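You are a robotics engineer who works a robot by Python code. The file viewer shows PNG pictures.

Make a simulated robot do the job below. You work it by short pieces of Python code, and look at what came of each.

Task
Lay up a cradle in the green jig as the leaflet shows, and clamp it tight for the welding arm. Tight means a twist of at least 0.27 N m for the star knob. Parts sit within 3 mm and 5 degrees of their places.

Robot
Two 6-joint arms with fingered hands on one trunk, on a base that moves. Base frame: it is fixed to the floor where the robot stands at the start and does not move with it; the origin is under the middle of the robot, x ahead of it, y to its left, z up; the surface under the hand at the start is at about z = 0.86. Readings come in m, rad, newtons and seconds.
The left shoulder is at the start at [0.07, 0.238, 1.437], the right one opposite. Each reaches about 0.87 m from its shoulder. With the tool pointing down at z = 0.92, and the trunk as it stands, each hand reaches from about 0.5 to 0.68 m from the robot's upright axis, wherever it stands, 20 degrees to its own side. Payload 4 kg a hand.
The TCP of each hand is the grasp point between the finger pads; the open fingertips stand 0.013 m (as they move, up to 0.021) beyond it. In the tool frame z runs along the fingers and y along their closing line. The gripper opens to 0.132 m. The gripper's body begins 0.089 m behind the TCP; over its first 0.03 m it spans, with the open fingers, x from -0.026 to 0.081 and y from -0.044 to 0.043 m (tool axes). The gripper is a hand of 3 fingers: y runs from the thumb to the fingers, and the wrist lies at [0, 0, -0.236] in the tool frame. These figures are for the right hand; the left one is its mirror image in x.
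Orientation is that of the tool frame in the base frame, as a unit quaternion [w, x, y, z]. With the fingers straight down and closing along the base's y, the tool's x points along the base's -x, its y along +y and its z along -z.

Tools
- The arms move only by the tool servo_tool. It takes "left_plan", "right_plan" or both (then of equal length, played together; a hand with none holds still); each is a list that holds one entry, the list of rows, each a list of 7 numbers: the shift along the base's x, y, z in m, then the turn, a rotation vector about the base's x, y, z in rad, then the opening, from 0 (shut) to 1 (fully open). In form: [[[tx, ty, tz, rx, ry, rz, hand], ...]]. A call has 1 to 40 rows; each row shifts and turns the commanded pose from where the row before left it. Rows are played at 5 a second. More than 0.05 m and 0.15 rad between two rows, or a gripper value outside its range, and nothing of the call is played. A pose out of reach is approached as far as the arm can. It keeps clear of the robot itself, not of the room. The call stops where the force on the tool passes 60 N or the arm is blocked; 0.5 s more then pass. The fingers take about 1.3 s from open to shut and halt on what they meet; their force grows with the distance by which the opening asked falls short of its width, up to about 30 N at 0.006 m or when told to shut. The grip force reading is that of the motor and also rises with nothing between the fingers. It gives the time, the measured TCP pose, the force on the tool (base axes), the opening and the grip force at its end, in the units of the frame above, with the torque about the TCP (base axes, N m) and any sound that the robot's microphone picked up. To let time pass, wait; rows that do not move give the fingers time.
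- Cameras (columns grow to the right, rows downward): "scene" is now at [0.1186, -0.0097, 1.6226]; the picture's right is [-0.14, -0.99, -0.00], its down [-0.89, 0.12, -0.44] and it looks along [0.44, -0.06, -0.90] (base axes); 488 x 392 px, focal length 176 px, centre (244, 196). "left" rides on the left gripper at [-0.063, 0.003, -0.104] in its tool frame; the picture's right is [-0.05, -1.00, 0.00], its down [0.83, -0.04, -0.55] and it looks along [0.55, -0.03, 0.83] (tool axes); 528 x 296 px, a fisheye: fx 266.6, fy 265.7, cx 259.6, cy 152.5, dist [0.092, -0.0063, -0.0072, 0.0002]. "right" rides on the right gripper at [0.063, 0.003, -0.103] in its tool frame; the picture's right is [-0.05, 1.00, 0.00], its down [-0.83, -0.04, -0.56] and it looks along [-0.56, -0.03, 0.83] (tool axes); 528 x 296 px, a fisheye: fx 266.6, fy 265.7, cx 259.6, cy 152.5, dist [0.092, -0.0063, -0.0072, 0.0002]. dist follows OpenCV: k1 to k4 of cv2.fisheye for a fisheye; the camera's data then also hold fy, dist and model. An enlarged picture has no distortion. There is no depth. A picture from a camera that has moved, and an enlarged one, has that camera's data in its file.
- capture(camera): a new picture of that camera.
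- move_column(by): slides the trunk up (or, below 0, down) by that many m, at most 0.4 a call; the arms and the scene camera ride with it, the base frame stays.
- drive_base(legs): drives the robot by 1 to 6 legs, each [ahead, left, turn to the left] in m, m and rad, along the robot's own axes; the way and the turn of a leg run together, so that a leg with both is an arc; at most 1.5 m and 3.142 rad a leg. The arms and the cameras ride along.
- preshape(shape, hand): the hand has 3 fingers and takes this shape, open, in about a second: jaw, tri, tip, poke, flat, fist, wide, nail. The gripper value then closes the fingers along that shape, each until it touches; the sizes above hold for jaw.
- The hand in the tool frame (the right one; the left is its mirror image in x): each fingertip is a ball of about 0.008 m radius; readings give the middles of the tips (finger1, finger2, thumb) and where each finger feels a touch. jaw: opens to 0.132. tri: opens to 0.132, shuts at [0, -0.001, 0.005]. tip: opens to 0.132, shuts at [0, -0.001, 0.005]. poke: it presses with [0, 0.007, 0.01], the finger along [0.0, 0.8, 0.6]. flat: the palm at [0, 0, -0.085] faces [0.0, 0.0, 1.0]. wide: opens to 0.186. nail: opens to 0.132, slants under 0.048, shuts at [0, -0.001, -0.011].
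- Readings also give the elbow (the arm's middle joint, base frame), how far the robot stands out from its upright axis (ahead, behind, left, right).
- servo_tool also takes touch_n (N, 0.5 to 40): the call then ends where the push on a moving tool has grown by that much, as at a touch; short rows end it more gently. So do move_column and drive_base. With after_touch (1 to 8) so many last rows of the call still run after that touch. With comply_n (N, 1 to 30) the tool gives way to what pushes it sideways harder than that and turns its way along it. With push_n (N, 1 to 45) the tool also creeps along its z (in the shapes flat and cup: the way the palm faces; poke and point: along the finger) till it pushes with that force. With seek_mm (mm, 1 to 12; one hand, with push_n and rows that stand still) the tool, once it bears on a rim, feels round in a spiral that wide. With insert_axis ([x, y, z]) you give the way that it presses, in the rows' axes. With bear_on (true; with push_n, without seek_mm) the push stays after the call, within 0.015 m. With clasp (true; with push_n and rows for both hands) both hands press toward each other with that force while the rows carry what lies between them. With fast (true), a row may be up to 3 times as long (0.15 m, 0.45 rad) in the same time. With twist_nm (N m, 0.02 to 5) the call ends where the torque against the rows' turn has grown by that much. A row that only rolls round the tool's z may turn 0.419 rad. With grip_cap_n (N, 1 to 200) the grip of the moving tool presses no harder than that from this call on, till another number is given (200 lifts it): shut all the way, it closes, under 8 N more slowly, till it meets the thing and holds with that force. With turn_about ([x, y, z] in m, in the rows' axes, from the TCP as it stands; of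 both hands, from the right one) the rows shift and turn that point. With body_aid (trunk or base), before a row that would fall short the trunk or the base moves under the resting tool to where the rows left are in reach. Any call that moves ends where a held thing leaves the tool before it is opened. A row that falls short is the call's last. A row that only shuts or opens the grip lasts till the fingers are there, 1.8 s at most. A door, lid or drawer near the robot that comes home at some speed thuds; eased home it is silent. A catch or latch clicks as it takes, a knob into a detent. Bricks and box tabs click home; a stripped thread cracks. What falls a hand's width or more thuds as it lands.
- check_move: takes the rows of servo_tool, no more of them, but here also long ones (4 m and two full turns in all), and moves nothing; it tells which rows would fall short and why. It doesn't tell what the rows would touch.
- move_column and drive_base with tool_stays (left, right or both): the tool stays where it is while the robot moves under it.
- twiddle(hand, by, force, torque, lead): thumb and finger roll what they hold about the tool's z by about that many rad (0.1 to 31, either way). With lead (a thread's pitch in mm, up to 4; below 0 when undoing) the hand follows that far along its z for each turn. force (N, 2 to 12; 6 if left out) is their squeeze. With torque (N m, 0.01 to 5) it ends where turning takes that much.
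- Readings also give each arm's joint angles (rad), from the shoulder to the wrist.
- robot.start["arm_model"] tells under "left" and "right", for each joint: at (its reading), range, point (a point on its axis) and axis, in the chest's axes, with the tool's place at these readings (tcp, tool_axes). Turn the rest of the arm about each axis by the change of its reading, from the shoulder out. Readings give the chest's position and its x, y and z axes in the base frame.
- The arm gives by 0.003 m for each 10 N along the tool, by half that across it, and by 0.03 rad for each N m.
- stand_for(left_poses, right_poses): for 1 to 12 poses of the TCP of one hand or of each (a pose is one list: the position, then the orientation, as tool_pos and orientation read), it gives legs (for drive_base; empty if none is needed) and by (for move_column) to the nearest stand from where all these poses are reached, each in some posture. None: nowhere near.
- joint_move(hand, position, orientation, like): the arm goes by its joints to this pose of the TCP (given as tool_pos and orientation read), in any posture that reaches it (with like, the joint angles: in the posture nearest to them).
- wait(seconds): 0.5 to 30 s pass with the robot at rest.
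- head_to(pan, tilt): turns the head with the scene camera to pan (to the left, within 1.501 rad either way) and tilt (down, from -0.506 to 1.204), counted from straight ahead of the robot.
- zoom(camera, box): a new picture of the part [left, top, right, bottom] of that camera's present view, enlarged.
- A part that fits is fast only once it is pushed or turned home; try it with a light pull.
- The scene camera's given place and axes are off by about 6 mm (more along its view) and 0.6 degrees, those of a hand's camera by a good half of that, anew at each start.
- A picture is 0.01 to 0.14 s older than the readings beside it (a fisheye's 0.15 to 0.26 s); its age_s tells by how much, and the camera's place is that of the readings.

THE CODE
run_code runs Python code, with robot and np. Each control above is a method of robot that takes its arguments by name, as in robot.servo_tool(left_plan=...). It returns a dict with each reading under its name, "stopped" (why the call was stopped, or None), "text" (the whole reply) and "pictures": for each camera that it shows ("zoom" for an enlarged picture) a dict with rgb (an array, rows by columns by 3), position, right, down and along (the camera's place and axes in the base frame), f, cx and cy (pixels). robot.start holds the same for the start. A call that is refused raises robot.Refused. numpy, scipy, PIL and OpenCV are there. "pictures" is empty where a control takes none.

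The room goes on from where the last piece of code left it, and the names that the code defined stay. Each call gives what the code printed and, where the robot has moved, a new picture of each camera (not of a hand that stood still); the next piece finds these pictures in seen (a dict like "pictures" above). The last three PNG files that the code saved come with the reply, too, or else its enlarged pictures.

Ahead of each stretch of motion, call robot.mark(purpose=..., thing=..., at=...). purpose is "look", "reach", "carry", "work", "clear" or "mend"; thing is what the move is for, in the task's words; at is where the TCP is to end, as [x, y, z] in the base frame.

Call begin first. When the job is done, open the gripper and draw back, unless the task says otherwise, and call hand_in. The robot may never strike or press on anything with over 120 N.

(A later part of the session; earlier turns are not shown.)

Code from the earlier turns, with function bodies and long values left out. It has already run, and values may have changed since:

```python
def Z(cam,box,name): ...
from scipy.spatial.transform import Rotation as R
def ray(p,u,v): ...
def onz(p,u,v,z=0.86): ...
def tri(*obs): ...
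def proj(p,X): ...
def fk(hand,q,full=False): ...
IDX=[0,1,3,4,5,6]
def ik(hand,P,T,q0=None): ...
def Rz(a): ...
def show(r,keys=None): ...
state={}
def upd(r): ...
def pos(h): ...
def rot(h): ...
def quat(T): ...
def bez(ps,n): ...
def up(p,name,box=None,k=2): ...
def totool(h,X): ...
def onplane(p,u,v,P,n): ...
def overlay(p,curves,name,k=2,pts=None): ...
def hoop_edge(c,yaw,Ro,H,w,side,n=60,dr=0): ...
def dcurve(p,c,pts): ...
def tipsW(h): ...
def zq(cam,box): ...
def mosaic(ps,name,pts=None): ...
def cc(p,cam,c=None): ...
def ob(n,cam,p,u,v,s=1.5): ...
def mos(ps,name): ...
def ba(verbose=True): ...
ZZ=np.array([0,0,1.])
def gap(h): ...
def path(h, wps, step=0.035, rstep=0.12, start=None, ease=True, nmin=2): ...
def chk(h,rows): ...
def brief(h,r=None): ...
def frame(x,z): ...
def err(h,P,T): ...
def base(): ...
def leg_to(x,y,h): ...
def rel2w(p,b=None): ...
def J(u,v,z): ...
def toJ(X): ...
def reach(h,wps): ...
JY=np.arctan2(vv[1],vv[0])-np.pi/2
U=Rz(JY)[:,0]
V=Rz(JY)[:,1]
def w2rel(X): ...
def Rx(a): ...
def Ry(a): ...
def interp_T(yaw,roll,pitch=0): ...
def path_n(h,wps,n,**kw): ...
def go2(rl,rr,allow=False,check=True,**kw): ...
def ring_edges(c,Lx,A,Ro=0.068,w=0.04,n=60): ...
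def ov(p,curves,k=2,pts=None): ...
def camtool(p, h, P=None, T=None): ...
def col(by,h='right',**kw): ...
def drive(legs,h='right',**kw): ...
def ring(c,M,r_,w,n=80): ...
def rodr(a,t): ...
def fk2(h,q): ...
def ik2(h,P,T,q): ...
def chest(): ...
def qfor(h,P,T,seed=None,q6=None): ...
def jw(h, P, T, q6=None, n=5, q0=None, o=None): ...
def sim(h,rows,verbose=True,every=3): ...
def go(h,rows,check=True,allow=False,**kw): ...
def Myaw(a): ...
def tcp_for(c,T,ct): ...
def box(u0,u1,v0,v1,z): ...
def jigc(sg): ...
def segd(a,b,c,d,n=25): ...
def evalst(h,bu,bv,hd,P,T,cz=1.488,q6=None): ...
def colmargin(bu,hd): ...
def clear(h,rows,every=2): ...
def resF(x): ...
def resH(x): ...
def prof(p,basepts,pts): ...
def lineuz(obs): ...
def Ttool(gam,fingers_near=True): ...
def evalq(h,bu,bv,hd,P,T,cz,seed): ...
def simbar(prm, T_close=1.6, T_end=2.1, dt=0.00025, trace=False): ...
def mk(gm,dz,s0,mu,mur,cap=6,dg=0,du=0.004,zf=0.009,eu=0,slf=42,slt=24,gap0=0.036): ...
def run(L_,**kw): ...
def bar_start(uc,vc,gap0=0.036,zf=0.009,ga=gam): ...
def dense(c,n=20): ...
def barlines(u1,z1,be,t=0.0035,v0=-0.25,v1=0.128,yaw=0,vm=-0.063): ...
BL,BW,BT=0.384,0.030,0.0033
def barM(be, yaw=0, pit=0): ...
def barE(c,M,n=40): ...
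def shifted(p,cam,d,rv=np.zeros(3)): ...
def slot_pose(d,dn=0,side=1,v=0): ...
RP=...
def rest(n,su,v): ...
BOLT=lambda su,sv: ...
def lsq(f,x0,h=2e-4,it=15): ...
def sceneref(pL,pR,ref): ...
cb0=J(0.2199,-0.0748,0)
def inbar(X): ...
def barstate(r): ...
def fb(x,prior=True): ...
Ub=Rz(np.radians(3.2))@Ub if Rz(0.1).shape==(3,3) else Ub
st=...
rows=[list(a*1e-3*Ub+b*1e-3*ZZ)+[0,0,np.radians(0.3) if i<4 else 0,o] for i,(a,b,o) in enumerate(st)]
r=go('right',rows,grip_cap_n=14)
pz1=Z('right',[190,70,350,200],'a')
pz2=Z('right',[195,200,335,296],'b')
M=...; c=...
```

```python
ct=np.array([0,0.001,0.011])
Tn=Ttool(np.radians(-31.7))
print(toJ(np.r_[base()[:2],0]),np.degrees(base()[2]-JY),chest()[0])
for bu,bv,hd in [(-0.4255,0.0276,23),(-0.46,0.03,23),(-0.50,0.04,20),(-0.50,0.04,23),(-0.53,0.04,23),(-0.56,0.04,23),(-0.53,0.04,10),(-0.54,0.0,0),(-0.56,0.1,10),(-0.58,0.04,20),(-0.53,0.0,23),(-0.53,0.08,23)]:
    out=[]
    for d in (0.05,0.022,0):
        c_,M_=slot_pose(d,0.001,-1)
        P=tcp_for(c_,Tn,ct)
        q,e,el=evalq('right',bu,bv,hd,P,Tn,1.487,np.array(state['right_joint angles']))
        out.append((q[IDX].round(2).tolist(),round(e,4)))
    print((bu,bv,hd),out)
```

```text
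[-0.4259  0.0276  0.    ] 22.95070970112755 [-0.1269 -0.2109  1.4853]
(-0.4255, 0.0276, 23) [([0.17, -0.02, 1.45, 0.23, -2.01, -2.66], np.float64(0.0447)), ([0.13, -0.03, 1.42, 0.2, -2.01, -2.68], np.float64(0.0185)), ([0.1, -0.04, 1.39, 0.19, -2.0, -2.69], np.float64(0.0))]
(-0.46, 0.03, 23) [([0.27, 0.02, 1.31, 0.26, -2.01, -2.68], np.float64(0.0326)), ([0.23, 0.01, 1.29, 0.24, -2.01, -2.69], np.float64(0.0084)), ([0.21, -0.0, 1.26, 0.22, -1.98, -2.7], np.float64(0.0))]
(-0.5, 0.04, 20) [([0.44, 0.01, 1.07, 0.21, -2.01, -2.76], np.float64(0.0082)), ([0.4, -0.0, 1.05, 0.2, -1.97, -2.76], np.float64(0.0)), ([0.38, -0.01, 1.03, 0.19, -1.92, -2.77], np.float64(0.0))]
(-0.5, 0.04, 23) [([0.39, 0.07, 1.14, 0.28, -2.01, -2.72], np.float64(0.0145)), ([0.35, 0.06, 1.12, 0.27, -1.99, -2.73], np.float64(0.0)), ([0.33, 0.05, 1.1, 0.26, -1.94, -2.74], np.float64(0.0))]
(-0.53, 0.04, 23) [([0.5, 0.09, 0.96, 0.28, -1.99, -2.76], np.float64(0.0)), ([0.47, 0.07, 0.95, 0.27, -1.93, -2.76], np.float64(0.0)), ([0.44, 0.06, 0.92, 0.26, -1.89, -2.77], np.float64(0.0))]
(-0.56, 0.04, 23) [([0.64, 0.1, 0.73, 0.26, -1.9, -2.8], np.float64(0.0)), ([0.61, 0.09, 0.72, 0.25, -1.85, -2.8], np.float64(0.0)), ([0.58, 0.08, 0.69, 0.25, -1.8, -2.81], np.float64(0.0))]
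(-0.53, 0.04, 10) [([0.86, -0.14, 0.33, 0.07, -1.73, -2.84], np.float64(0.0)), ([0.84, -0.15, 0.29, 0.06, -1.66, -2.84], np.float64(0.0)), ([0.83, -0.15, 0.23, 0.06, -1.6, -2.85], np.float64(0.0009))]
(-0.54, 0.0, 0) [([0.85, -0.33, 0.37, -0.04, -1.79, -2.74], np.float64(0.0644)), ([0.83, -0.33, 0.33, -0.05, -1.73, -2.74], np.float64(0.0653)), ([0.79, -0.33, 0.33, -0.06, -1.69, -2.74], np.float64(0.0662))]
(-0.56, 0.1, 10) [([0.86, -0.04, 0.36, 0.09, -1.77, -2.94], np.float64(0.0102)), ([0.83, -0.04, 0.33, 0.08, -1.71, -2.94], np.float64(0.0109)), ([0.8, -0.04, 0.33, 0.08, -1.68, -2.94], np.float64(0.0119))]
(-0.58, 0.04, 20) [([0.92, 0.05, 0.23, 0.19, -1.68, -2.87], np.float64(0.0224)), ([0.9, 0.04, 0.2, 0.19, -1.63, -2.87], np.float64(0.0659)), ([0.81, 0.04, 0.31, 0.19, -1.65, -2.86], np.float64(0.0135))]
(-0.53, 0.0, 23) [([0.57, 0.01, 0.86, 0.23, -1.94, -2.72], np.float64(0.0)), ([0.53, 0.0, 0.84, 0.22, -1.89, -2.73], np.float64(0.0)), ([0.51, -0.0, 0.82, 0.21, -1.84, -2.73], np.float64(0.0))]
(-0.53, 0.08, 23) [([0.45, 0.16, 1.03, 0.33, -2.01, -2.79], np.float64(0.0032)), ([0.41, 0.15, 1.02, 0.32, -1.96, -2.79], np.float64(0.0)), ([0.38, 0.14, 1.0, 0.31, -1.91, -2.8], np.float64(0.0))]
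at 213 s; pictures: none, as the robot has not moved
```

```python
P0=pos('right');T0=rot('right')
Pl=J(0.115,-0.005,1.025);Tl=Ttool(np.radians(-5))
rows=path('right',[(P0+0.03*ZZ-0.003*U,T0,0),(J(0.19,-0.055,0.985),Ttool(np.radians(7)),0),(Pl,Tl,0)],step=0.022,rstep=0.07)
print(len(rows));sim('right',rows)
robot.mark(purpose='carry',thing='second flat bar',at=[float(a) for a in J(-0.055,0,0.915)])
r=go('right',rows,grip_cap_n=16)
print(np.array(state['right_fingertips']).round(4))
pz1=Z('right',[190,70,350,200],'a')
pz2=Z('right',[195,196,335,296],'b')
```

```text
10
2 J [ 0.2034 -0.0702  0.9532] [ 0.26  0.2   1.37  0.11 -1.45 -2.77] 0.0 elbow [-0.145 -0.175  1.191] wrist [ 0.153 -0.068  1.184]
5 J [ 0.1771 -0.0444  0.9991] [ 0.32  0.16  1.46  0.13 -1.72 -2.76] 0.0 elbow [-0.133 -0.157  1.196] wrist [ 0.161 -0.044  1.235]
8 J [ 0.1257 -0.0114  1.0235] [ 0.32  0.06  1.56  0.09 -1.94 -2.73] 0.0 elbow [-0.145 -0.13   1.192] wrist [ 0.141 -0.011  1.259]
9 J [ 0.115 -0.005  1.025] [ 0.31  0.04  1.57  0.08 -1.97 -2.73] 0.0 elbow [-0.149 -0.124  1.191] wrist [ 0.136 -0.005  1.26 ]
t 215.8 stopped None pos [ 0.399  -0.3464  1.0257] gap 0.0071 grip 16.1 F [-0.1, 0.8, -2.1] M [-0.01, -0.02, -0.01] q [0.305, 0.045, 0.0, 1.593, 0.089, -1.972, -2.719]
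   right_touch [[0.0114, 0.0039, 0.0032], [-0.0115, 0.0043, 0.0034], [0.0005, 0.0007, 0.0022]]
[[ 0.0128  0.01    0.0041]
 [-0.0117  0.0102  0.0036]
 [ 0.0006 -0.0064  0.0008]]
a (528, 528, 3) {'position': array([ 0.3923, -0.4097,  1.1285]), 'right': array([-0.9664,  0.2422,  0.0858]), 'down': array([0.2483, 0.7951, 0.5532]), 'along': array([ 0.0658,  0.5559, -0.8286]), 'f': 838.5, 'cx': 228.0, 'cy': 323.4, 'age_s': 0.2}
b (528, 528, 3) {'position': array([ 0.3923, -0.4097,  1.1285]), 'right': array([-0.9664,  0.2422,  0.0858]), 'down': array([0.2483, 0.7951, 0.5532]), 'along': array([ 0.0658,  0.5559, -0.8286]), 'f': 915.1, 'cx': 242.6, 'cy': -83.8, 'age_s': 0.2}
at 216 s; pictures: scene, right, a.png, b.png
```

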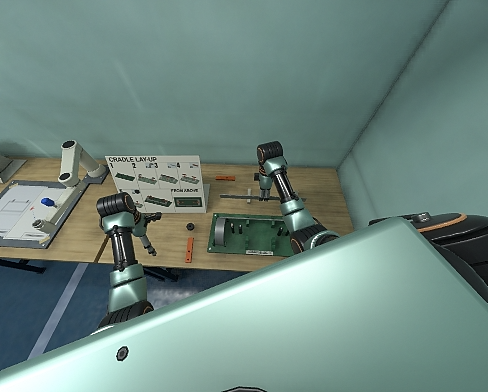

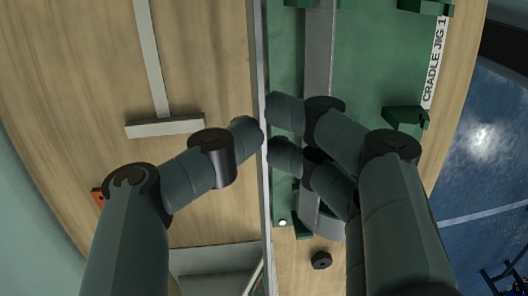

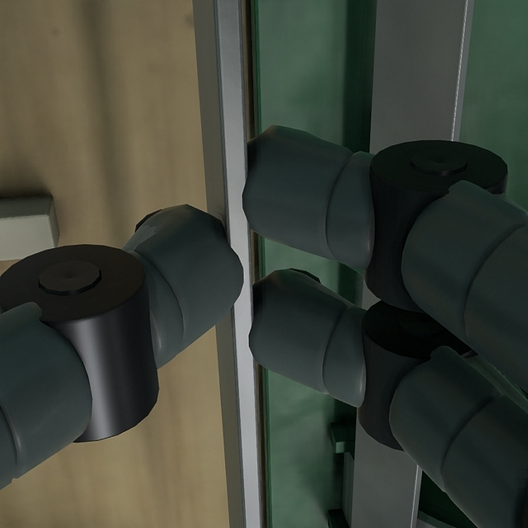

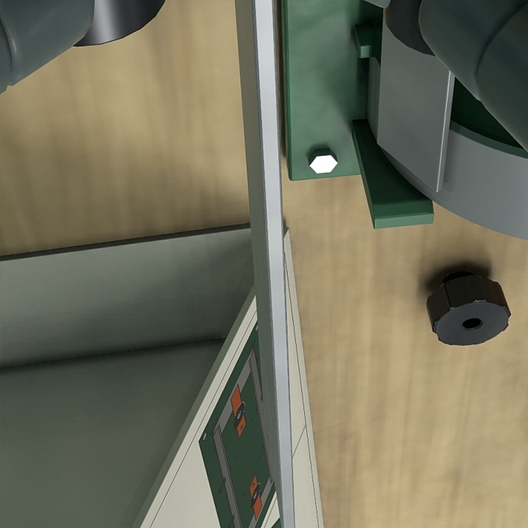

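```python
def fitbar(obs,endpt=None,z0=0.011,sz=0.003,x0=0.0):
    P,T=pos('right'),rot('right')
    def mk(x):
        c=P+T@x[:3]
        M=T@R.from_rotvec(x[3:6]).as_matrix()@np.array([[-1,0,0],[0,0,-1],[0,-1,0.]]).T
        return c,M
    def f(x):
        c,M=mk(x);E=barE(c,M)
        o=[dcurve(shifted(p,'right',x[6:9]),E[k][10:],pts) for p,k,pts in obs]
        if endpt is not None:
            for p,k,uv in endpt: o.append((proj(shifted(p,'right',x[6:9]),E[k][-1])[0]-uv)/3)
        return np.r_[np.concatenate(o),(x[2]-z0)/sz,(x[0]-x0)/0.001,x[4]/0.03,x[6:9]/0.0007]
    x,res=lsq(f,[0,0,z0,0.1,0,0,0,0,0])
    print('c tool',x[:3],'rot deg',np.degrees(x[3:6]).round(1),x[6:],res.round(1))
    c,M=mk(x);return x[:3],T.T@M
obsb=[(pz1,'E1t',[(192,0),(208,205),(230,527)]),(pz1,'E2t',[(216,0),(247,527)]),(pz1,'E2b',[(240,0),(263,527)]),
(pz2,'E1t',[(235,0),(262,400)]),(pz2,'E2t',[(253,0),(284,527)]),(pz2,'E2b',[(272,0),(295,527)])]
ct,Mt=fitbar(obsb,[(pz2,'E1t',(262,400))])
print(Mt.round(3))
pz3=Z('right',[235,105,295,165],'c')
uv=proj(cc(seen['scene'],'scene'),np.array([pos('right')]))[0];print(uv)
pz4=Z('scene',[int(uv[0]-55),int(uv[1]-30),int(uv[0]+30),int(uv[1]+35)],'d')
```

```text
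c tool [0.0002 0.0013 0.0166] rot deg [ 8.  -0.4 -0.3] [-0.0001  0.0001  0.0003] [-0.7  0.9  0.3  1.4  2.6 -1.5  0.6  0.3 -0.8  0.3  2.4 -2.7 -4.2  0.4  2.1  1.9  0.2 -0.2 -0.1  0.1  0.4]
[[-1.     0.007 -0.004]
 [ 0.005  0.139 -0.99 ]
 [-0.006 -0.99  -0.139]]
c (528, 528, 3) {'position': array([ 0.3923, -0.4097,  1.1285]), 'right': array([-0.9664,  0.2422,  0.0858]), 'down': array([0.2483, 0.7951, 0.5532]), 'along': array([ 0.0658,  0.5559, -0.8286]), 'f': 1969.7, 'cx': 223.1, 'cy': 395.3, 'age_s': 0.2}
[263.0148 196.1104]
d (392, 488, 3) {'position': array([-0.004 , -0.2097,  1.6793]), 'right': array([-0.1361, -0.9907,  0.001 ]), 'down': array([-0.8343,  0.114 , -0.5395]), 'along': array([ 0.5343, -0.0743, -0.842 ]), 'f': 1013.0, 'cx': 206.7, 'cy': 181.6, 'age_s': 0.035}
at 216 s; pictures: c.png, d.png
```

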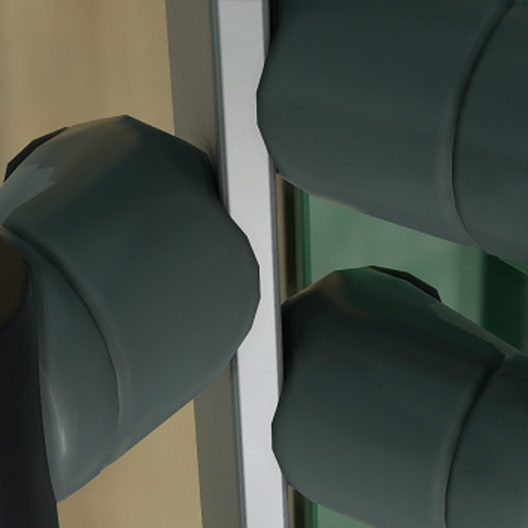

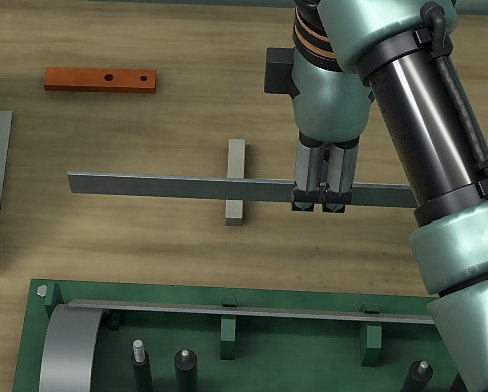

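```python
Tr=Ttool(np.radians(-6))
Pr=J(0.192,-0.055,0.915)
rows=path('right',[(J(0.175,-0.043,0.975),Tr,0),(Pr,Tr,0)],step=0.026,rstep=0.07)
print(len(rows));sim('right',rows)
robot.mark(purpose='mend',thing='second flat bar',at=[float(a) for a in J(0.192,-0.055,0.898)])
r=go('right',rows)
r=go('right',[[0,0,-0.002,0,0,0,0]]*6,touch_n=2.5,allow=True)
print(np.array(state['right_fingertips']).round(4),toJ(pos('right')))
pz3=Z('right',[235,105,295,165],'c')
```

```text
7
2 J [ 0.1636 -0.0351  0.9921] [ 0.41  0.15  1.31  0.17 -1.82 -2.77] 0.0 elbow [-0.11  -0.144  1.208] wrist [ 0.187 -0.036  1.227]
5 J [ 0.1902 -0.0537  0.9285] [ 0.51  0.17  0.95  0.18 -1.57 -2.84] 0.0 elbow [-0.083 -0.141  1.225] wrist [ 0.215 -0.054  1.164]
6 J [ 0.192 -0.055  0.915] [ 0.53  0.17  0.87  0.18 -1.51 -2.85] 0.0 elbow [-0.078 -0.139  1.229] wrist [ 0.217 -0.055  1.15 ]
t 217.7 stopped None pos [ 0.4641 -0.4128  0.9155] gap 0.0065 grip 16.0 F [0.0, -1.1, -3.3] M [0.0, 0.01, 0.01] q [0.511, 0.175, 0.0, 0.913, 0.185, -1.529, -2.847]
   right_touch [[0.0109, 0.0039, 0.0028], [-0.0123, 0.0043, 0.0028], [0.0001, 0.0009, 0.0024]]
t 219.5 stopped stopped in row 6 (right hand): the force on the tool changed by as much as was asked; the commanded pose now lies on the row's line, as far along as the tool got pos [ 0.4625 -0.4141  0.9061] gap 0.0061 grip 16.1 F [-0.1, -0.1, -1.5] M [0.01, 0.01, 0.02] q [0.524, 0.173, 0.0, 0.862, 0.182, -1.491, -2.854]
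   right_touch [[0.0115, 0.0037, 0.0033], [-0.0121, 0.0036, 0.0028], [-0.0001, 0.0015, 0.001]]
   stopped in row 6 (right hand) the force on the tool changed by as much as was asked; the commanded pose now lies on the row's line, as far along as the tool got
[[ 0.0128  0.01    0.0041]
 [-0.0117  0.0102  0.0036]
 [-0.0001 -0.0047  0.0008]] [ 0.1916 -0.0576  0.9061]
c (528, 528, 3) {'position': array([ 0.4597, -0.4768,  1.0086]), 'right': array([-0.9644,  0.2422,  0.1058]), 'down': array([0.2597, 0.7951, 0.5481]), 'along': array([ 0.0486,  0.5561, -0.8297]), 'f': 1969.7, 'cx': 223.1, 'cy': 395.3, 'age_s': 0.214}
at 219 s; pictures: scene, right, c.png
```

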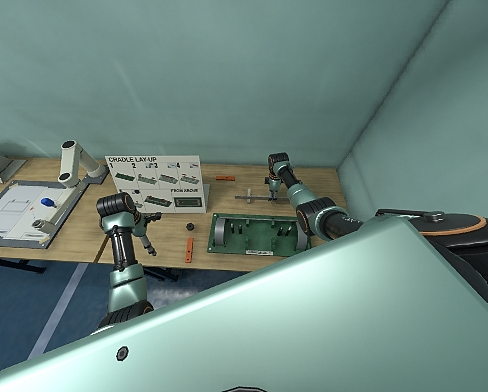

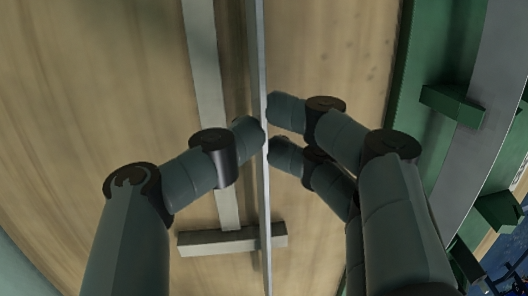

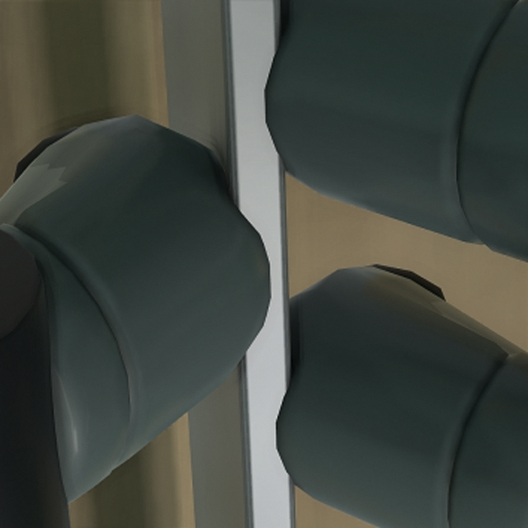

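```python
rows=[[0,0,-0.0005,0,0,0,0],[0,0,0,0,0,0,0]]+[[0,0,-0.0028,0,0,0,0]]*4
r=go('right',rows,grip_cap_n=2,touch_n=12,allow=True)
print(np.array(state['right_fingertips']).round(4),toJ(pos('right')))
pz3=Z('right',[235,105,295,165],'c')
```

```text
t 221.1 stopped None pos [ 0.4645 -0.414   0.8949] gap 0.0035 grip 1.9 F [0.7, -0.1, 1.7] M [0.0, -0.01, -0.04] q [0.546, 0.169, 0.0, 0.789, 0.178, -1.442, -2.864]
   right_touch [[0.012, 0.0036, 0.0041], [-0.0114, 0.0043, 0.0039], [0.0006, -0.0001, 0.0042]]
[[ 0.012   0.0108  0.0044]
 [-0.0119  0.0116  0.0049]
 [ 0.0002 -0.0081  0.0031]] [ 0.1936 -0.0571  0.8949]
c (528, 528, 3) {'position': array([ 0.4619, -0.4777,  0.9994]), 'right': array([-0.965 ,  0.2412,  0.1036]), 'down': array([0.2578, 0.7968, 0.5464]), 'along': array([ 0.0492,  0.5539, -0.8311]), 'f': 1969.7, 'cx': 223.1, 'cy': 395.3, 'age_s': 0.216}
at 221 s; pictures: scene, right, c.png
```

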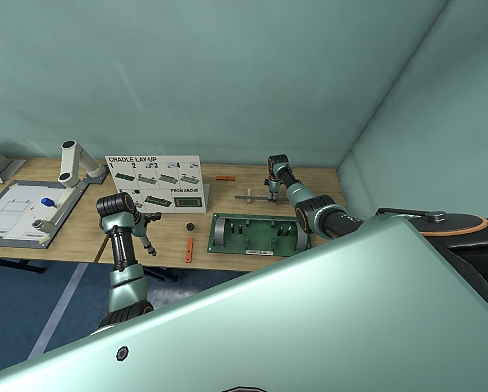

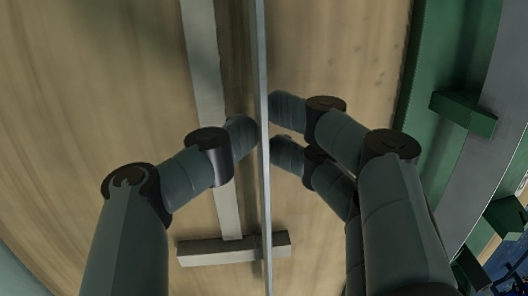

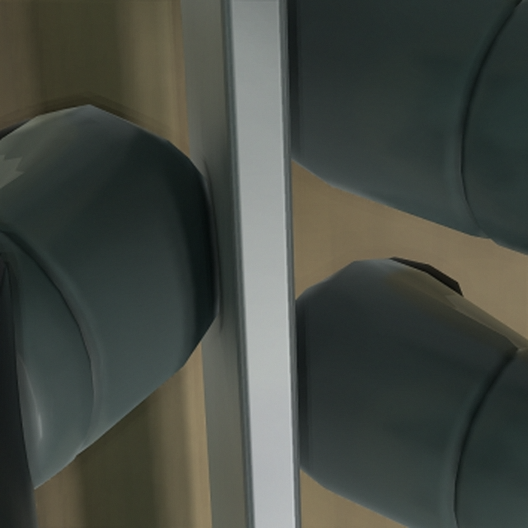

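```python
P0=pos('right');T0=rot('right')
Pl=J(0.115,-0.003,1.012);Tl=Ttool(np.radians(-5))
rows=[[0,0,0,0,0,0,0]]*3+path('right',[(P0+0.03*ZZ-0.003*U,T0,0),(J(0.17,-0.04,0.98),Tl,0),(Pl,Tl,0)],step=0.024,rstep=0.07)
robot.mark(purpose='carry',thing='second flat bar',at=[float(a) for a in J(-0.055,0,0.915)])
r=go('right',rows,grip_cap_n=12)
print(np.array(state['right_fingertips']).round(4))
pz1=Z('right',[190,70,350,200],'a')
pz2=Z('right',[195,196,335,296],'b')
```

```text
t 223.7 stopped None pos [ 0.3975 -0.3453  1.0103] gap 0.0036 grip 11.8 F [0.2, 0.2, -2.6] M [-0.02, 0.01, -0.02] q [0.293, 0.03, 0.0, 1.564, 0.059, -1.937, -2.731]
   right_touch [[0.012, 0.0049, 0.0037], [-0.0115, 0.0037, 0.0043], [-0.0002, 0.0015, 0.0033]]
[[ 0.0123  0.0096  0.0046]
 [-0.0124  0.0097  0.0049]
 [-0.0005 -0.0058  0.0017]]
a (528, 528, 3) {'position': array([ 0.3928, -0.407 ,  1.115 ]), 'right': array([-0.9677,  0.2368,  0.0866]), 'down': array([0.245 , 0.8018, 0.5451]), 'along': array([ 0.0596,  0.5487, -0.8339]), 'f': 838.5, 'cx': 228.0, 'cy': 323.4, 'age_s': 0.21}
b (528, 528, 3) {'position': array([ 0.3928, -0.407 ,  1.115 ]), 'right': array([-0.9677,  0.2368,  0.0866]), 'down': array([0.245 , 0.8018, 0.5451]), 'along': array([ 0.0596,  0.5487, -0.8339]), 'f': 915.1, 'cx': 242.6, 'cy': -83.8, 'age_s': 0.21}
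at 224 s; pictures: scene, right, a.png, b.png
```

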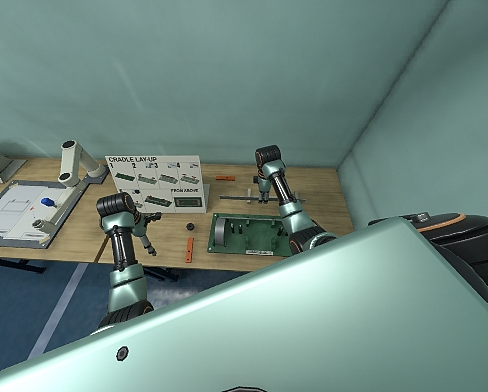

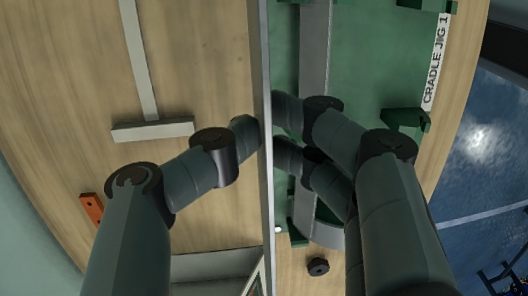

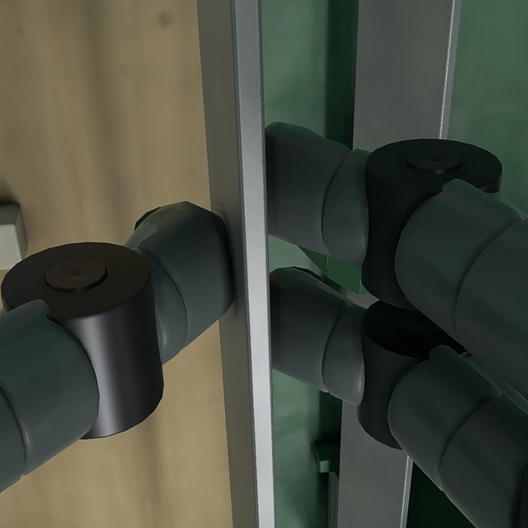

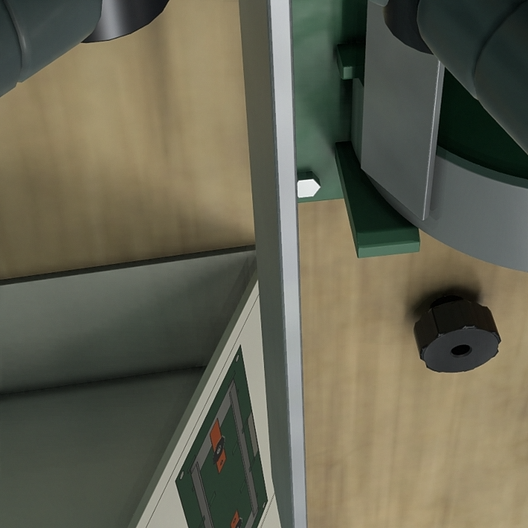

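```python
obsb=[(pz1,'E1t',[(195,0),(209,200),(233,527)]),(pz1,'E2t',[(235,0),(258,527)]),(pz1,'E2b',[(260,0),(275,527)]),
(pz2,'E1t',[(239,0),(269,470)]),(pz2,'E2t',[(271,0),(294,527)]),(pz2,'E2b',[(290,0),(306,527)])]
ct,Mt=fitbar(obsb,[(pz2,'E1t',(269,470))],z0=0.003,sz=0.0015)
print(Mt.round(3))
for gam in (-36,-41):
  Tn=Ttool(np.radians(gam));print(gam)
  for bu,bv,hd in [(-0.545,0.03,23),(-0.56,0.03,23),(-0.575,0.03,23),(-0.56,0.0,23),(-0.545,0.03,15),(-0.53,0.03,10),(-0.52,0.03,5)]:
    out=[]
    for d in (0.04,0.022,0):
        c_,M_=slot_pose(d,0.001,-1)
        P=tcp_for(c_,Tn,ct)
        q,e,el=evalq('right',bu,bv,hd,P,Tn,1.487,np.array(state['right_joint angles']))
        out.append((q[IDX].round(2).tolist(),float(round(e,4))))
    print((bu,bv,hd),out)
print(RP)
```

```text
c tool [-0.0004  0.0017  0.0053] rot deg [10.5 -2.3 -0.2] [ 0.0001 -0.0002  0.0005] [-1.  -0.6  1.1  2.1  0.7 -1.7 -2.2  1.6 -0.4  2.8  1.4 -2.2 -1.7  0.1 -0.1  1.5 -0.4 -1.4  0.1 -0.3  0.7]
[[-0.999  0.041 -0.   ]
 [ 0.008  0.183 -0.983]
 [-0.04  -0.982 -0.183]]
-36
(-0.545, 0.03, 23) [([0.67, 0.07, 0.61, 0.27, -1.88, -2.8], 0.0), ([0.65, 0.07, 0.59, 0.26, -1.84, -2.81], 0.0), ([0.64, 0.06, 0.55, 0.26, -1.78, -2.81], 0.0)]
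(-0.56, 0.03, 23) [([0.81, 0.08, 0.36, 0.25, -1.77, -2.84], 0.0), ([0.8, 0.07, 0.31, 0.25, -1.72, -2.85], 0.0), ([0.84, 0.07, 0.16, 0.24, -1.61, -2.87], 0.0013)]
(-0.575, 0.03, 23) [([0.81, 0.09, 0.36, 0.25, -1.79, -2.85], 0.0112), ([0.79, 0.08, 0.36, 0.25, -1.76, -2.85], 0.0121), ([0.75, 0.07, 0.36, 0.25, -1.72, -2.85], 0.0139)]
(-0.56, 0.0, 23) [([0.83, 0.04, 0.33, 0.24, -1.76, -2.8], 0.0078), ([0.79, 0.03, 0.36, 0.24, -1.74, -2.8], 0.0083), ([0.75, 0.02, 0.36, 0.24, -1.71, -2.8], 0.0103)]
(-0.545, 0.03, 15) [([0.82, -0.06, 0.36, 0.14, -1.79, -2.83], 0.0145), ([0.79, -0.06, 0.36, 0.14, -1.76, -2.83], 0.0154), ([0.76, -0.07, 0.36, 0.14, -1.72, -2.83], 0.0172)]
(-0.53, 0.03, 10) [([0.82, -0.15, 0.36, 0.08, -1.79, -2.82], 0.0207), ([0.79, -0.15, 0.36, 0.08, -1.76, -2.82], 0.0216), ([0.76, -0.15, 0.36, 0.07, -1.73, -2.82], 0.0234)]
(-0.52, 0.03, 5) [([0.82, -0.22, 0.36, 0.03, -1.8, -2.81], 0.0322), ([0.79, -0.22, 0.36, 0.02, -1.77, -2.81], 0.033), ([0.75, -0.22, 0.36, 0.01, -1.74, -2.81], 0.0347)]
-41
(-0.545, 0.03, 23) [([0.79, 0.08, 0.36, 0.27, -1.84, -2.84], 0.0077), ([0.76, 0.07, 0.36, 0.27, -1.81, -2.84], 0.0091), ([0.73, 0.07, 0.36, 0.27, -1.78, -2.85], 0.0115)]
(-0.56, 0.03, 23) [([0.8, 0.09, 0.36, 0.27, -1.85, -2.85], 0.0199), ([0.77, 0.08, 0.36, 0.27, -1.83, -2.85], 0.021), ([0.74, 0.07, 0.36, 0.27, -1.79, -2.85], 0.0231)]
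(-0.575, 0.03, 23) [([0.81, 0.09, 0.36, 0.26, -1.87, -2.86], 0.0323), ([0.78, 0.09, 0.36, 0.26, -1.84, -2.86], 0.0332), ([0.75, 0.08, 0.36, 0.26, -1.81, -2.86], 0.0349)]
(-0.56, 0.0, 23) [([0.81, 0.04, 0.36, 0.26, -1.85, -2.81], 0.0276), ([0.78, 0.04, 0.36, 0.26, -1.82, -2.81], 0.0287), ([0.75, 0.03, 0.36, 0.26, -1.79, -2.81], 0.0307)]
(-0.545, 0.03, 15) [([0.82, -0.05, 0.36, 0.17, -1.86, -2.83], 0.0344), ([0.79, -0.05, 0.36, 0.16, -1.84, -2.84], 0.0353), ([0.76, -0.06, 0.36, 0.16, -1.8, -2.84], 0.0371)]
(-0.53, 0.03, 10) [([0.81, -0.13, 0.36, 0.11, -1.87, -2.82], 0.0405), ([0.79, -0.14, 0.36, 0.1, -1.84, -2.82], 0.0415), ([0.76, -0.14, 0.36, 0.1, -1.81, -2.82], 0.0433)]
(-0.52, 0.03, 5) [([0.81, -0.21, 0.36, 0.06, -1.87, -2.8], 0.0522), ([0.79, -0.21, 0.36, 0.05, -1.85, -2.8], 0.0531), ([0.75, -0.21, 0.36, 0.04, -1.82, -2.81], 0.0548)]
{'lip_o': (0.069, 0.04), 'lip_i': (0.0645, 0.038), 'apex': (0.0461, 0.0463), 'slot_in': (0.066, 0.0216), 'innertop': (0.03, 0.04), 'slot_out': (0.0693, 0.0239)}
at 224 s; pictures: none, as the robot has not moved
```

```python
for gam in (-39,-41):
  Tn=Ttool(np.radians(gam));print(gam)
  for bu,bv,hd in [(-0.51,0.03,23),(-0.52,0.03,23),(-0.53,0.03,23),(-0.52,0.03,20)]:
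    out=[]
    for d in (0.04,0.022,0):
        c_,M_=slot_pose(d,0.001,-1)
        P=tcp_for(c_,Tn,ct)
        q,e,el=evalq('right',bu,bv,hd,P,Tn,1.487,np.array(state['right_joint angles']))
        out.append((q[IDX].round(2).tolist(),float(round(e,4))))
    print((bu,bv,hd),out)
b=J(-0.527,0.03,0)
leg=leg_to(b[0],b[1],base()[2]);print(leg)
r=drive([leg])
print(toJ(np.r_[base()[:2],0]),toJ(pos('right')),toJ(pos('left')))
```

```text
-39
(-0.51, 0.03, 23) [([0.55, 0.06, 0.79, 0.3, -1.98, -2.76], 0.0), ([0.53, 0.05, 0.77, 0.29, -1.94, -2.77], 0.0), ([0.51, 0.05, 0.74, 0.28, -1.89, -2.78], 0.0)]
(-0.52, 0.03, 23) [([0.6, 0.07, 0.71, 0.29, -1.95, -2.78], 0.0), ([0.58, 0.06, 0.68, 0.29, -1.91, -2.78], 0.0), ([0.57, 0.05, 0.65, 0.28, -1.86, -2.79], 0.0)]
(-0.53, 0.03, 23) [([0.66, 0.07, 0.6, 0.28, -1.91, -2.8], 0.0), ([0.64, 0.06, 0.58, 0.28, -1.87, -2.8], 0.0), ([0.63, 0.06, 0.53, 0.27, -1.81, -2.81], 0.0)]
(-0.52, 0.03, 20) [([0.68, 0.01, 0.57, 0.23, -1.89, -2.8], 0.0), ([0.67, 0.01, 0.54, 0.23, -1.85, -2.81], 0.0), ([0.66, 0.0, 0.49, 0.22, -1.79, -2.82], 0.0)]
-41
(-0.51, 0.03, 23) [([0.59, 0.06, 0.7, 0.3, -1.97, -2.78], 0.0), ([0.57, 0.06, 0.68, 0.3, -1.93, -2.78], 0.0), ([0.56, 0.05, 0.63, 0.29, -1.87, -2.79], 0.0)]
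(-0.52, 0.03, 23) [([0.65, 0.07, 0.6, 0.29, -1.93, -2.8], 0.0), ([0.64, 0.06, 0.57, 0.29, -1.89, -2.8], 0.0), ([0.63, 0.05, 0.51, 0.28, -1.83, -2.81], 0.0)]
(-0.53, 0.03, 23) [([0.73, 0.07, 0.45, 0.28, -1.87, -2.82], 0.0), ([0.73, 0.07, 0.41, 0.28, -1.82, -2.83], 0.0), ([0.74, 0.06, 0.31, 0.27, -1.74, -2.85], 0.0)]
(-0.52, 0.03, 20) [([0.77, 0.02, 0.39, 0.24, -1.84, -2.83], 0.0), ([0.77, 0.01, 0.33, 0.23, -1.78, -2.84], 0.0), ([0.82, 0.01, 0.17, 0.23, -1.67, -2.86], 0.0014)]
[-0.09217646387740222, 0.041677429956614796, 0.0]
t 225.4 stopped None pos [ 0.2925 -0.3237  1.0118] gap 0.0024 grip 12.0 F [-0.5, -0.1, -3.5] M [0.02, 0.0, 0.02] q [0.293, 0.03, 0.0, 1.562, 0.061, -1.936, -2.731]
   right_touch [[0.0113, 0.0041, 0.0052], [-0.0118, 0.0048, 0.0034], [-0.0004, 0.0005, 0.0038]]
base [-0.2295 -0.1902  0.219 ]
[-0.5302  0.0319  0.    ] [ 0.0077 -0.0009  1.0118] [-0.188   0.443   1.0038]
at 225 s; pictures: scene, right, left
```

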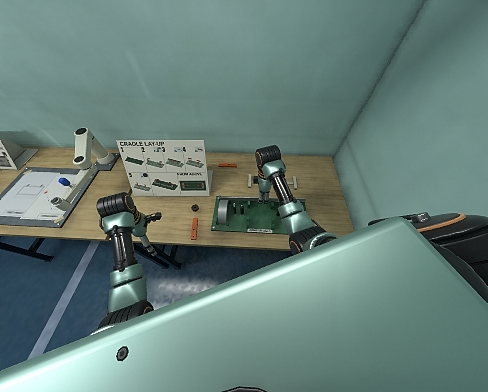

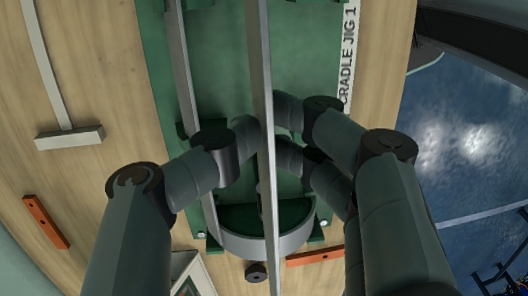

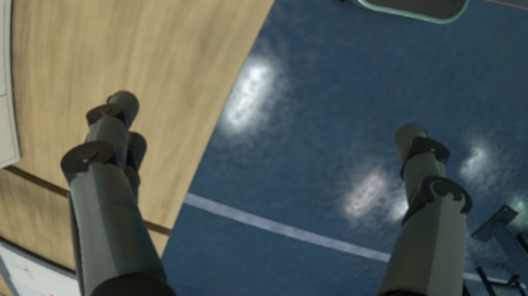

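```python
def barnow():
    return pos('right')+rot('right')@ct, rot('right')@Mt
pzz=zq('right',[180,150,350,290])
cur=[dense(np.array([rest(n,su,v) for n in ['slot_in','apex','innertop']])) for su in (-1,1) for v in (0.054,0.066)]
cur+=[dense(np.array([rest(n,su,v) for n in ['slot_out','lip_i','lip_o']])) for su in (-1,1) for v in (0.054,0.066)]
overlay(cc(pzz,'right'),cur,'a',pts=np.array([BOLT(1,1),BOLT(-1,1),J(0,0.1275,0.9675),J(0,0.092,0.954)]))
uv=proj(cc(seen['scene'],'scene'),np.array([pos('right')]))[0];print(uv)
pz4=zq('scene',[int(uv[0]-50),int(uv[1]-25),int(uv[0]+55),int(uv[1]+55)])
c_,M_=barnow();E=barE(c_,M_)
overlay(cc(pz4,'scene'),[E['E2b'],E['E1b']],'b',pts=np.array([BOLT(1,1),BOLT(-1,1),BOLT(-1,-1),BOLT(1,-1),J(0,0.1275,0.9675),J(0,0.092,0.954)]))
print(toJ(E['E2b'][0]),toJ(E['E2b'][-1]))
```

```text
[262.3871 198.4889]
[ 0.0035 -0.1929  1.0143] [0.0013 0.1908 1.0285]
at 225 s; pictures: a.png, b.png
```

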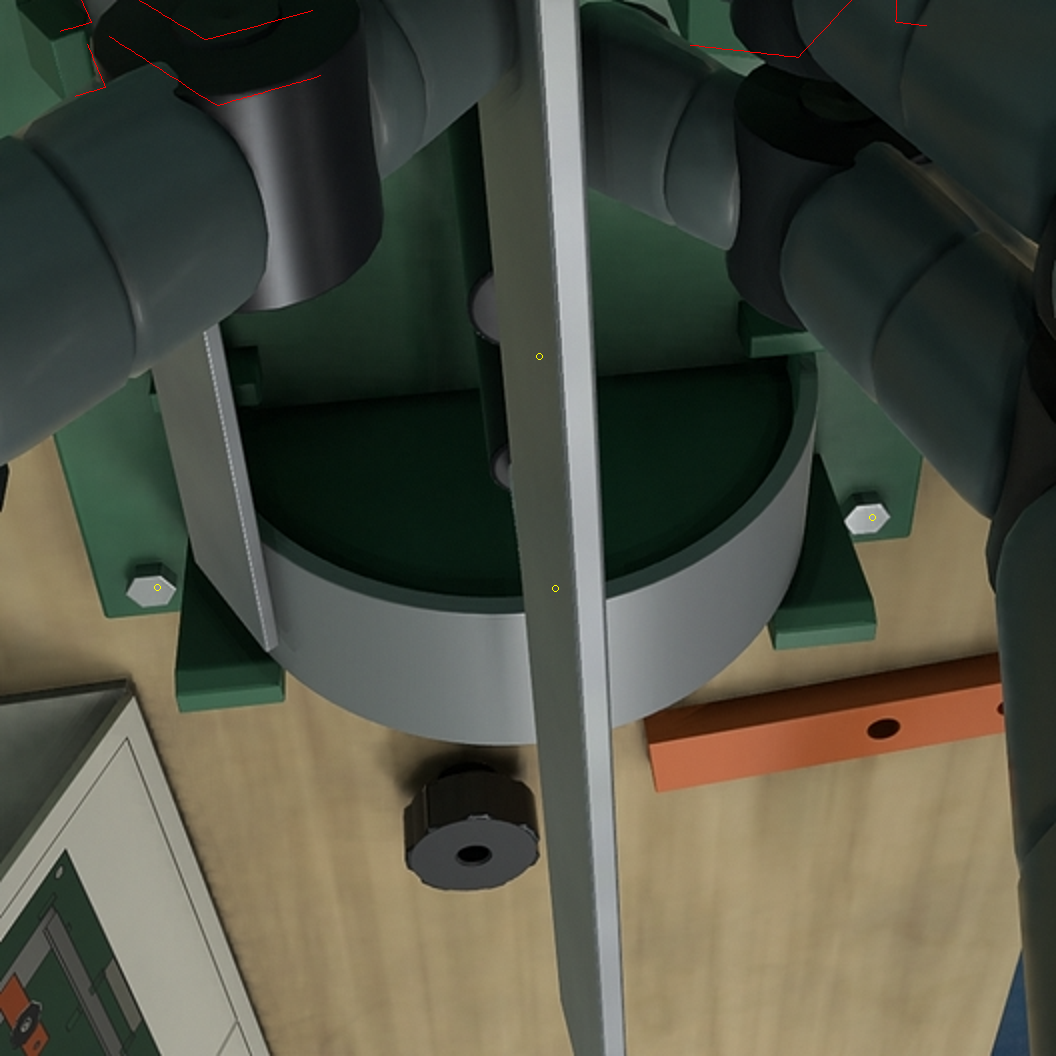

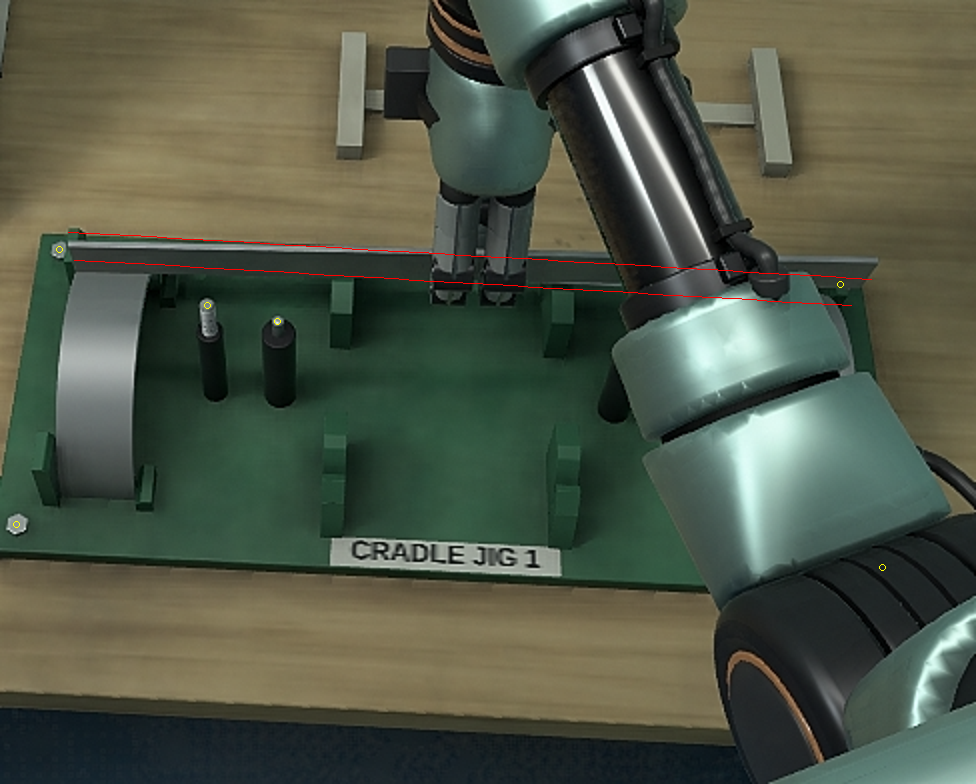

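```python
pL=zq('scene',[int(uv[0]-50),int(uv[1]-10),int(uv[0]-15),int(uv[1]+18)])
pR=zq('scene',[int(uv[0]+20),int(uv[1]-10),int(uv[0]+55),int(uv[1]+18)])
mos([pL,pR],'a')
pz1=Z('right',[190,70,350,200],'b')
pz2=Z('right',[195,196,335,296],'c')
```

```text
b (528, 528, 3) {'position': array([ 0.2878, -0.387 ,  1.1172]), 'right': array([-0.9675,  0.2381,  0.0845]), 'down': array([0.245 , 0.8027, 0.5437]), 'along': array([ 0.0617,  0.5468, -0.835 ]), 'f': 838.5, 'cx': 228.0, 'cy': 323.4, 'age_s': 0.205}
c (528, 528, 3) {'position': array([ 0.2878, -0.387 ,  1.1172]), 'right': array([-0.9675,  0.2381,  0.0845]), 'down': array([0.245 , 0.8027, 0.5437]), 'along': array([ 0.0617,  0.5468, -0.835 ]), 'f': 915.1, 'cx': 242.6, 'cy': -83.8, 'age_s': 0.205}
at 225 s; pictures: a.png, b.png, c.png
```

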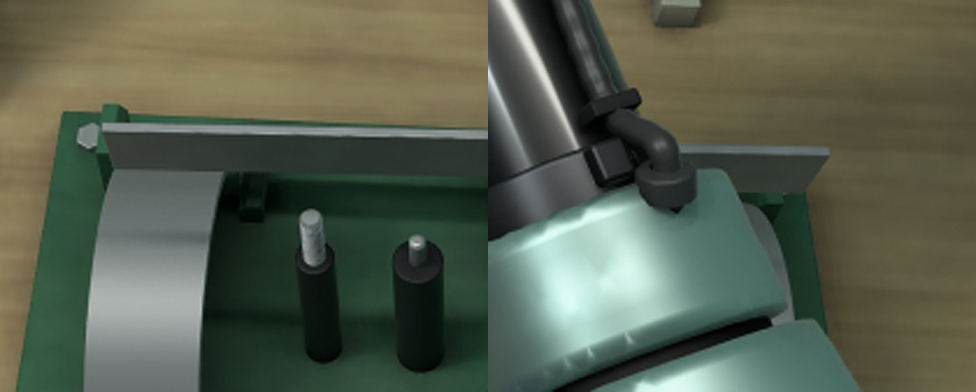

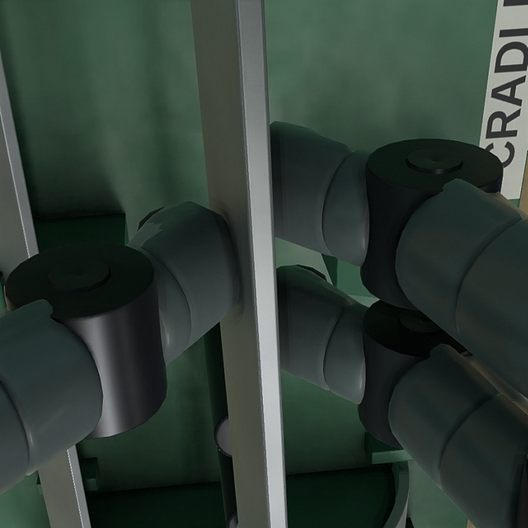

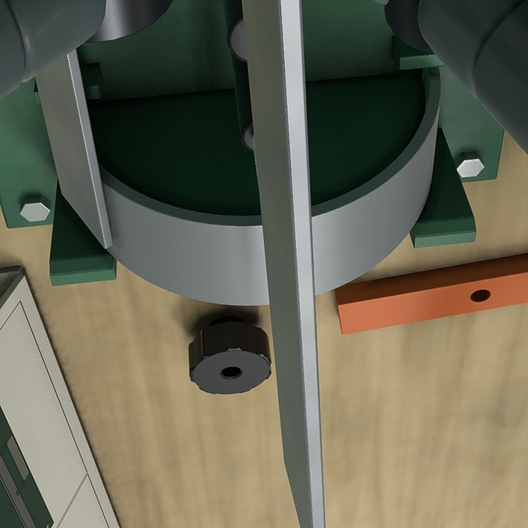

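```python
def fitbar2(obs,pts2,z0=0.004,sz=0.002):
    P,T=pos('right'),rot('right')
    def mk(x):
        c=P+T@x[:3]
        M=T@R.from_rotvec(x[3:6]).as_matrix()@np.array([[-1,0,0],[0,0,-1],[0,-1,0.]]).T
        return c,M
    def f(x):
        c,M=mk(x);E=barE(c,M)
        o=[dcurve(shifted(p,'right',x[6:9]),E[k][10:],pts)/1.5 for p,k,pts in obs]
        for p,cam,k,i,uv,sg in pts2:
            X=E[k][i] if isinstance(k,str) else k
            o.append((proj(shifted(p,cam,x[6:9] if cam=='right' else x[9:12]),X)[0]-uv)/sg)
        return np.r_[np.concatenate(o),(x[2]-z0)/sz,x[6:9]/0.0007,x[9:12]/0.003]
    x,res=lsq(f,[0,0,z0,0.15,0,0]+[0]*6)
    print('c tool',x[:3],'rot deg',np.degrees(x[3:6]).round(1),x[6:],res.round(1))
    c,M=mk(x);return x[:3],T.T@M
obsb=[(pz1,'E1t',[(191,0),(208,200),(240,527)]),(pz1,'E2t',[(239,0),(270,527)]),(pz1,'E2b',[(264,0),(287,527)]),
(pz2,'E1t',[(243,0),(285,462)]),(pz2,'E2t',[(281,0),(312,527)]),(pz2,'E2b',[(301,0),(325,527)])]
p2=[(pz2,'right','E1t',-1,(285,462),3),(pL,'scene','E2b',-1,(103,131),1.5),(pL,'scene','E1b',-1,(112,168),2),(pR,'scene','E2b',0,(341,155),1.5),(pR,'scene','E1b',0,(328,193),2),
(pL,'scene',J(0,0.1275,0.9675),0,(310,214),2),(pL,'scene',J(0,0.092,0.954),0,(417,240),2),(pL,'scene',BOLT(1,1),0,(90,135),2),
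(pz2,'right',BOLT(1,1),0,(35,211),3),(pz2,'right',BOLT(-1,1),0,(471,167),3)]
ct,Mt=fitbar2(obsb,p2)
print(Mt.round(3));print(np.array(state['right_fingertips']))
c_,M_=barnow();E=barE(c_,M_);print(toJ(E['E2b'][0]),toJ(E['E2b'][-1]))
```

```text
c tool [0.0001 0.0034 0.0018] rot deg [12.3 -0.3 -1.5] [-0.0015  0.0002 -0.0006  0.0012  0.0003 -0.0031] [-0.4 -1.1  0.4  2.   0.6 -1.6 -1.7  0.3  1.1  1.5 -0.  -1.8 -1.2 -0.2 -0.5 -0.8 -1.7  1.  -0.2  3.2 -0.2 -5.5  0.1  0.8  1.9  0.3  1.3  0.  -0.4
  0.   0.3 -0.2  0.7 -1.1 -2.1  0.3 -0.9  0.4  0.1 -1. ]
[[-1.     0.008 -0.025]
 [ 0.026  0.213 -0.977]
 [-0.002 -0.977 -0.213]]
[[ 0.0123  0.0096  0.0046]
 [-0.0124  0.0097  0.0049]
 [-0.0005 -0.0052  0.0027]]
[ 0.0057 -0.193   1.0249] [-0.0046  0.1909  1.0251]
at 225 s; pictures: none, as the robot has not moved
```

```python
def alignT(gam):
    T=Ttool(np.radians(gam));a=T@Mt[:,0];w=np.cross(a,V)
    return R.from_rotvec(w).as_matrix()@T
Tn=alignT(-40)
c_,M_=slot_pose(0.031,0.0025,-1)
Pn=tcp_for(c_,Tn,ct)
print(toJ(Pn))
rows=path('right',[(J(-0.022,0,0.992),alignT(-16),0),(J(-0.037,0,0.962),alignT(-30),0),(Pn,Tn,0)],step=0.016,rstep=0.075)
print(len(rows));sim('right',rows,every=1)
P,T=pos('right'),rot('right')
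for r_ in rows:
    P=P+r_[:3];T=R.from_rotvec(r_[3:6]).as_matrix()@T;E=barE(P+T@ct,T@Mt,3);print(toJ(E['E1t'][1]).round(3),toJ(E['E2t'][1]).round(3))
print(chk('right',rows))
```

```text
[-0.0416 -0.      0.9355]
10
0 J [ 0.0012 -0.0006  1.0086] [ 0.3   0.04  1.53  0.08 -1.94 -2.72] 0.0 elbow [-0.258 -0.122  1.19 ] wrist [0.03  0.    1.243]
1 J [-0.0105 -0.0003  1.0019] [ 0.31  0.04  1.49  0.12 -1.97 -2.7 ] 0.0 elbow [-0.255 -0.122  1.191] wrist [0.034 0.001 1.234]
2 J [-0.0196 -0.      0.9947] [ 0.32  0.04  1.43  0.15 -1.99 -2.68] 0.0 elbow [-0.251 -0.122  1.193] wrist [0.04  0.001 1.223]
3 J [-0.0257  0.      0.9871] [ 0.35  0.05  1.36  0.18 -2.01 -2.68] 0.0 elbow [-0.243 -0.121  1.197] wrist [0.049 0.001 1.211]
4 J [-0.0305  0.      0.979 ] [ 0.38  0.06  1.27  0.21 -2.01 -2.68] 0.002 elbow [-0.234 -0.119  1.202] wrist [0.06  0.001 1.197]
5 J [-0.0343  0.      0.9705] [ 0.42  0.06  1.16  0.24 -2.01 -2.69] 0.0009 elbow [-0.223 -0.116  1.208] wrist [0.071 0.001 1.182]
6 J [-0.0371 -0.      0.9614] [ 0.47  0.07  1.03  0.26 -2.   -2.7 ] 0.0 elbow [-0.21  -0.112  1.216] wrist [0.082 0.001 1.166]
7 J [-0.0394 -0.      0.9516] [ 0.53  0.07  0.87  0.28 -1.97 -2.73] 0.0 elbow [-0.194 -0.106  1.228] wrist [0.093 0.001 1.147]
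8 J [-0.0411 -0.      0.9411] [ 0.63  0.07  0.64  0.28 -1.91 -2.76] 0.0 elbow [-0.172 -0.098  1.247] wrist [0.105 0.001 1.127]
9 J [-0.0416 -0.      0.9355] [ 0.71  0.07  0.46  0.28 -1.84 -2.79] 0.0 elbow [-0.155 -0.09   1.265] wrist [0.11  0.001 1.117]
[ 0.001 -0.001  0.992] [-0.002 -0.001  1.022]
[-0.012 -0.     0.986] [-0.013 -0.     1.016]
[-0.022 -0.     0.979] [-0.021 -0.     1.009]
[-0.029  0.     0.971] [-0.026  0.     1.001]
[-0.035  0.     0.964] [-0.03   0.     0.993]
[-0.04   0.     0.955] [-0.033  0.     0.985]
[-0.044  0.     0.947] [-0.035  0.     0.975]
[-0.047  0.     0.938] [-0.036  0.     0.965]
[-0.05   0.     0.928] [-0.037  0.     0.955]
[-0.051  0.     0.922] [-0.037 -0.     0.949]
True
at 225 s; pictures: scene
```

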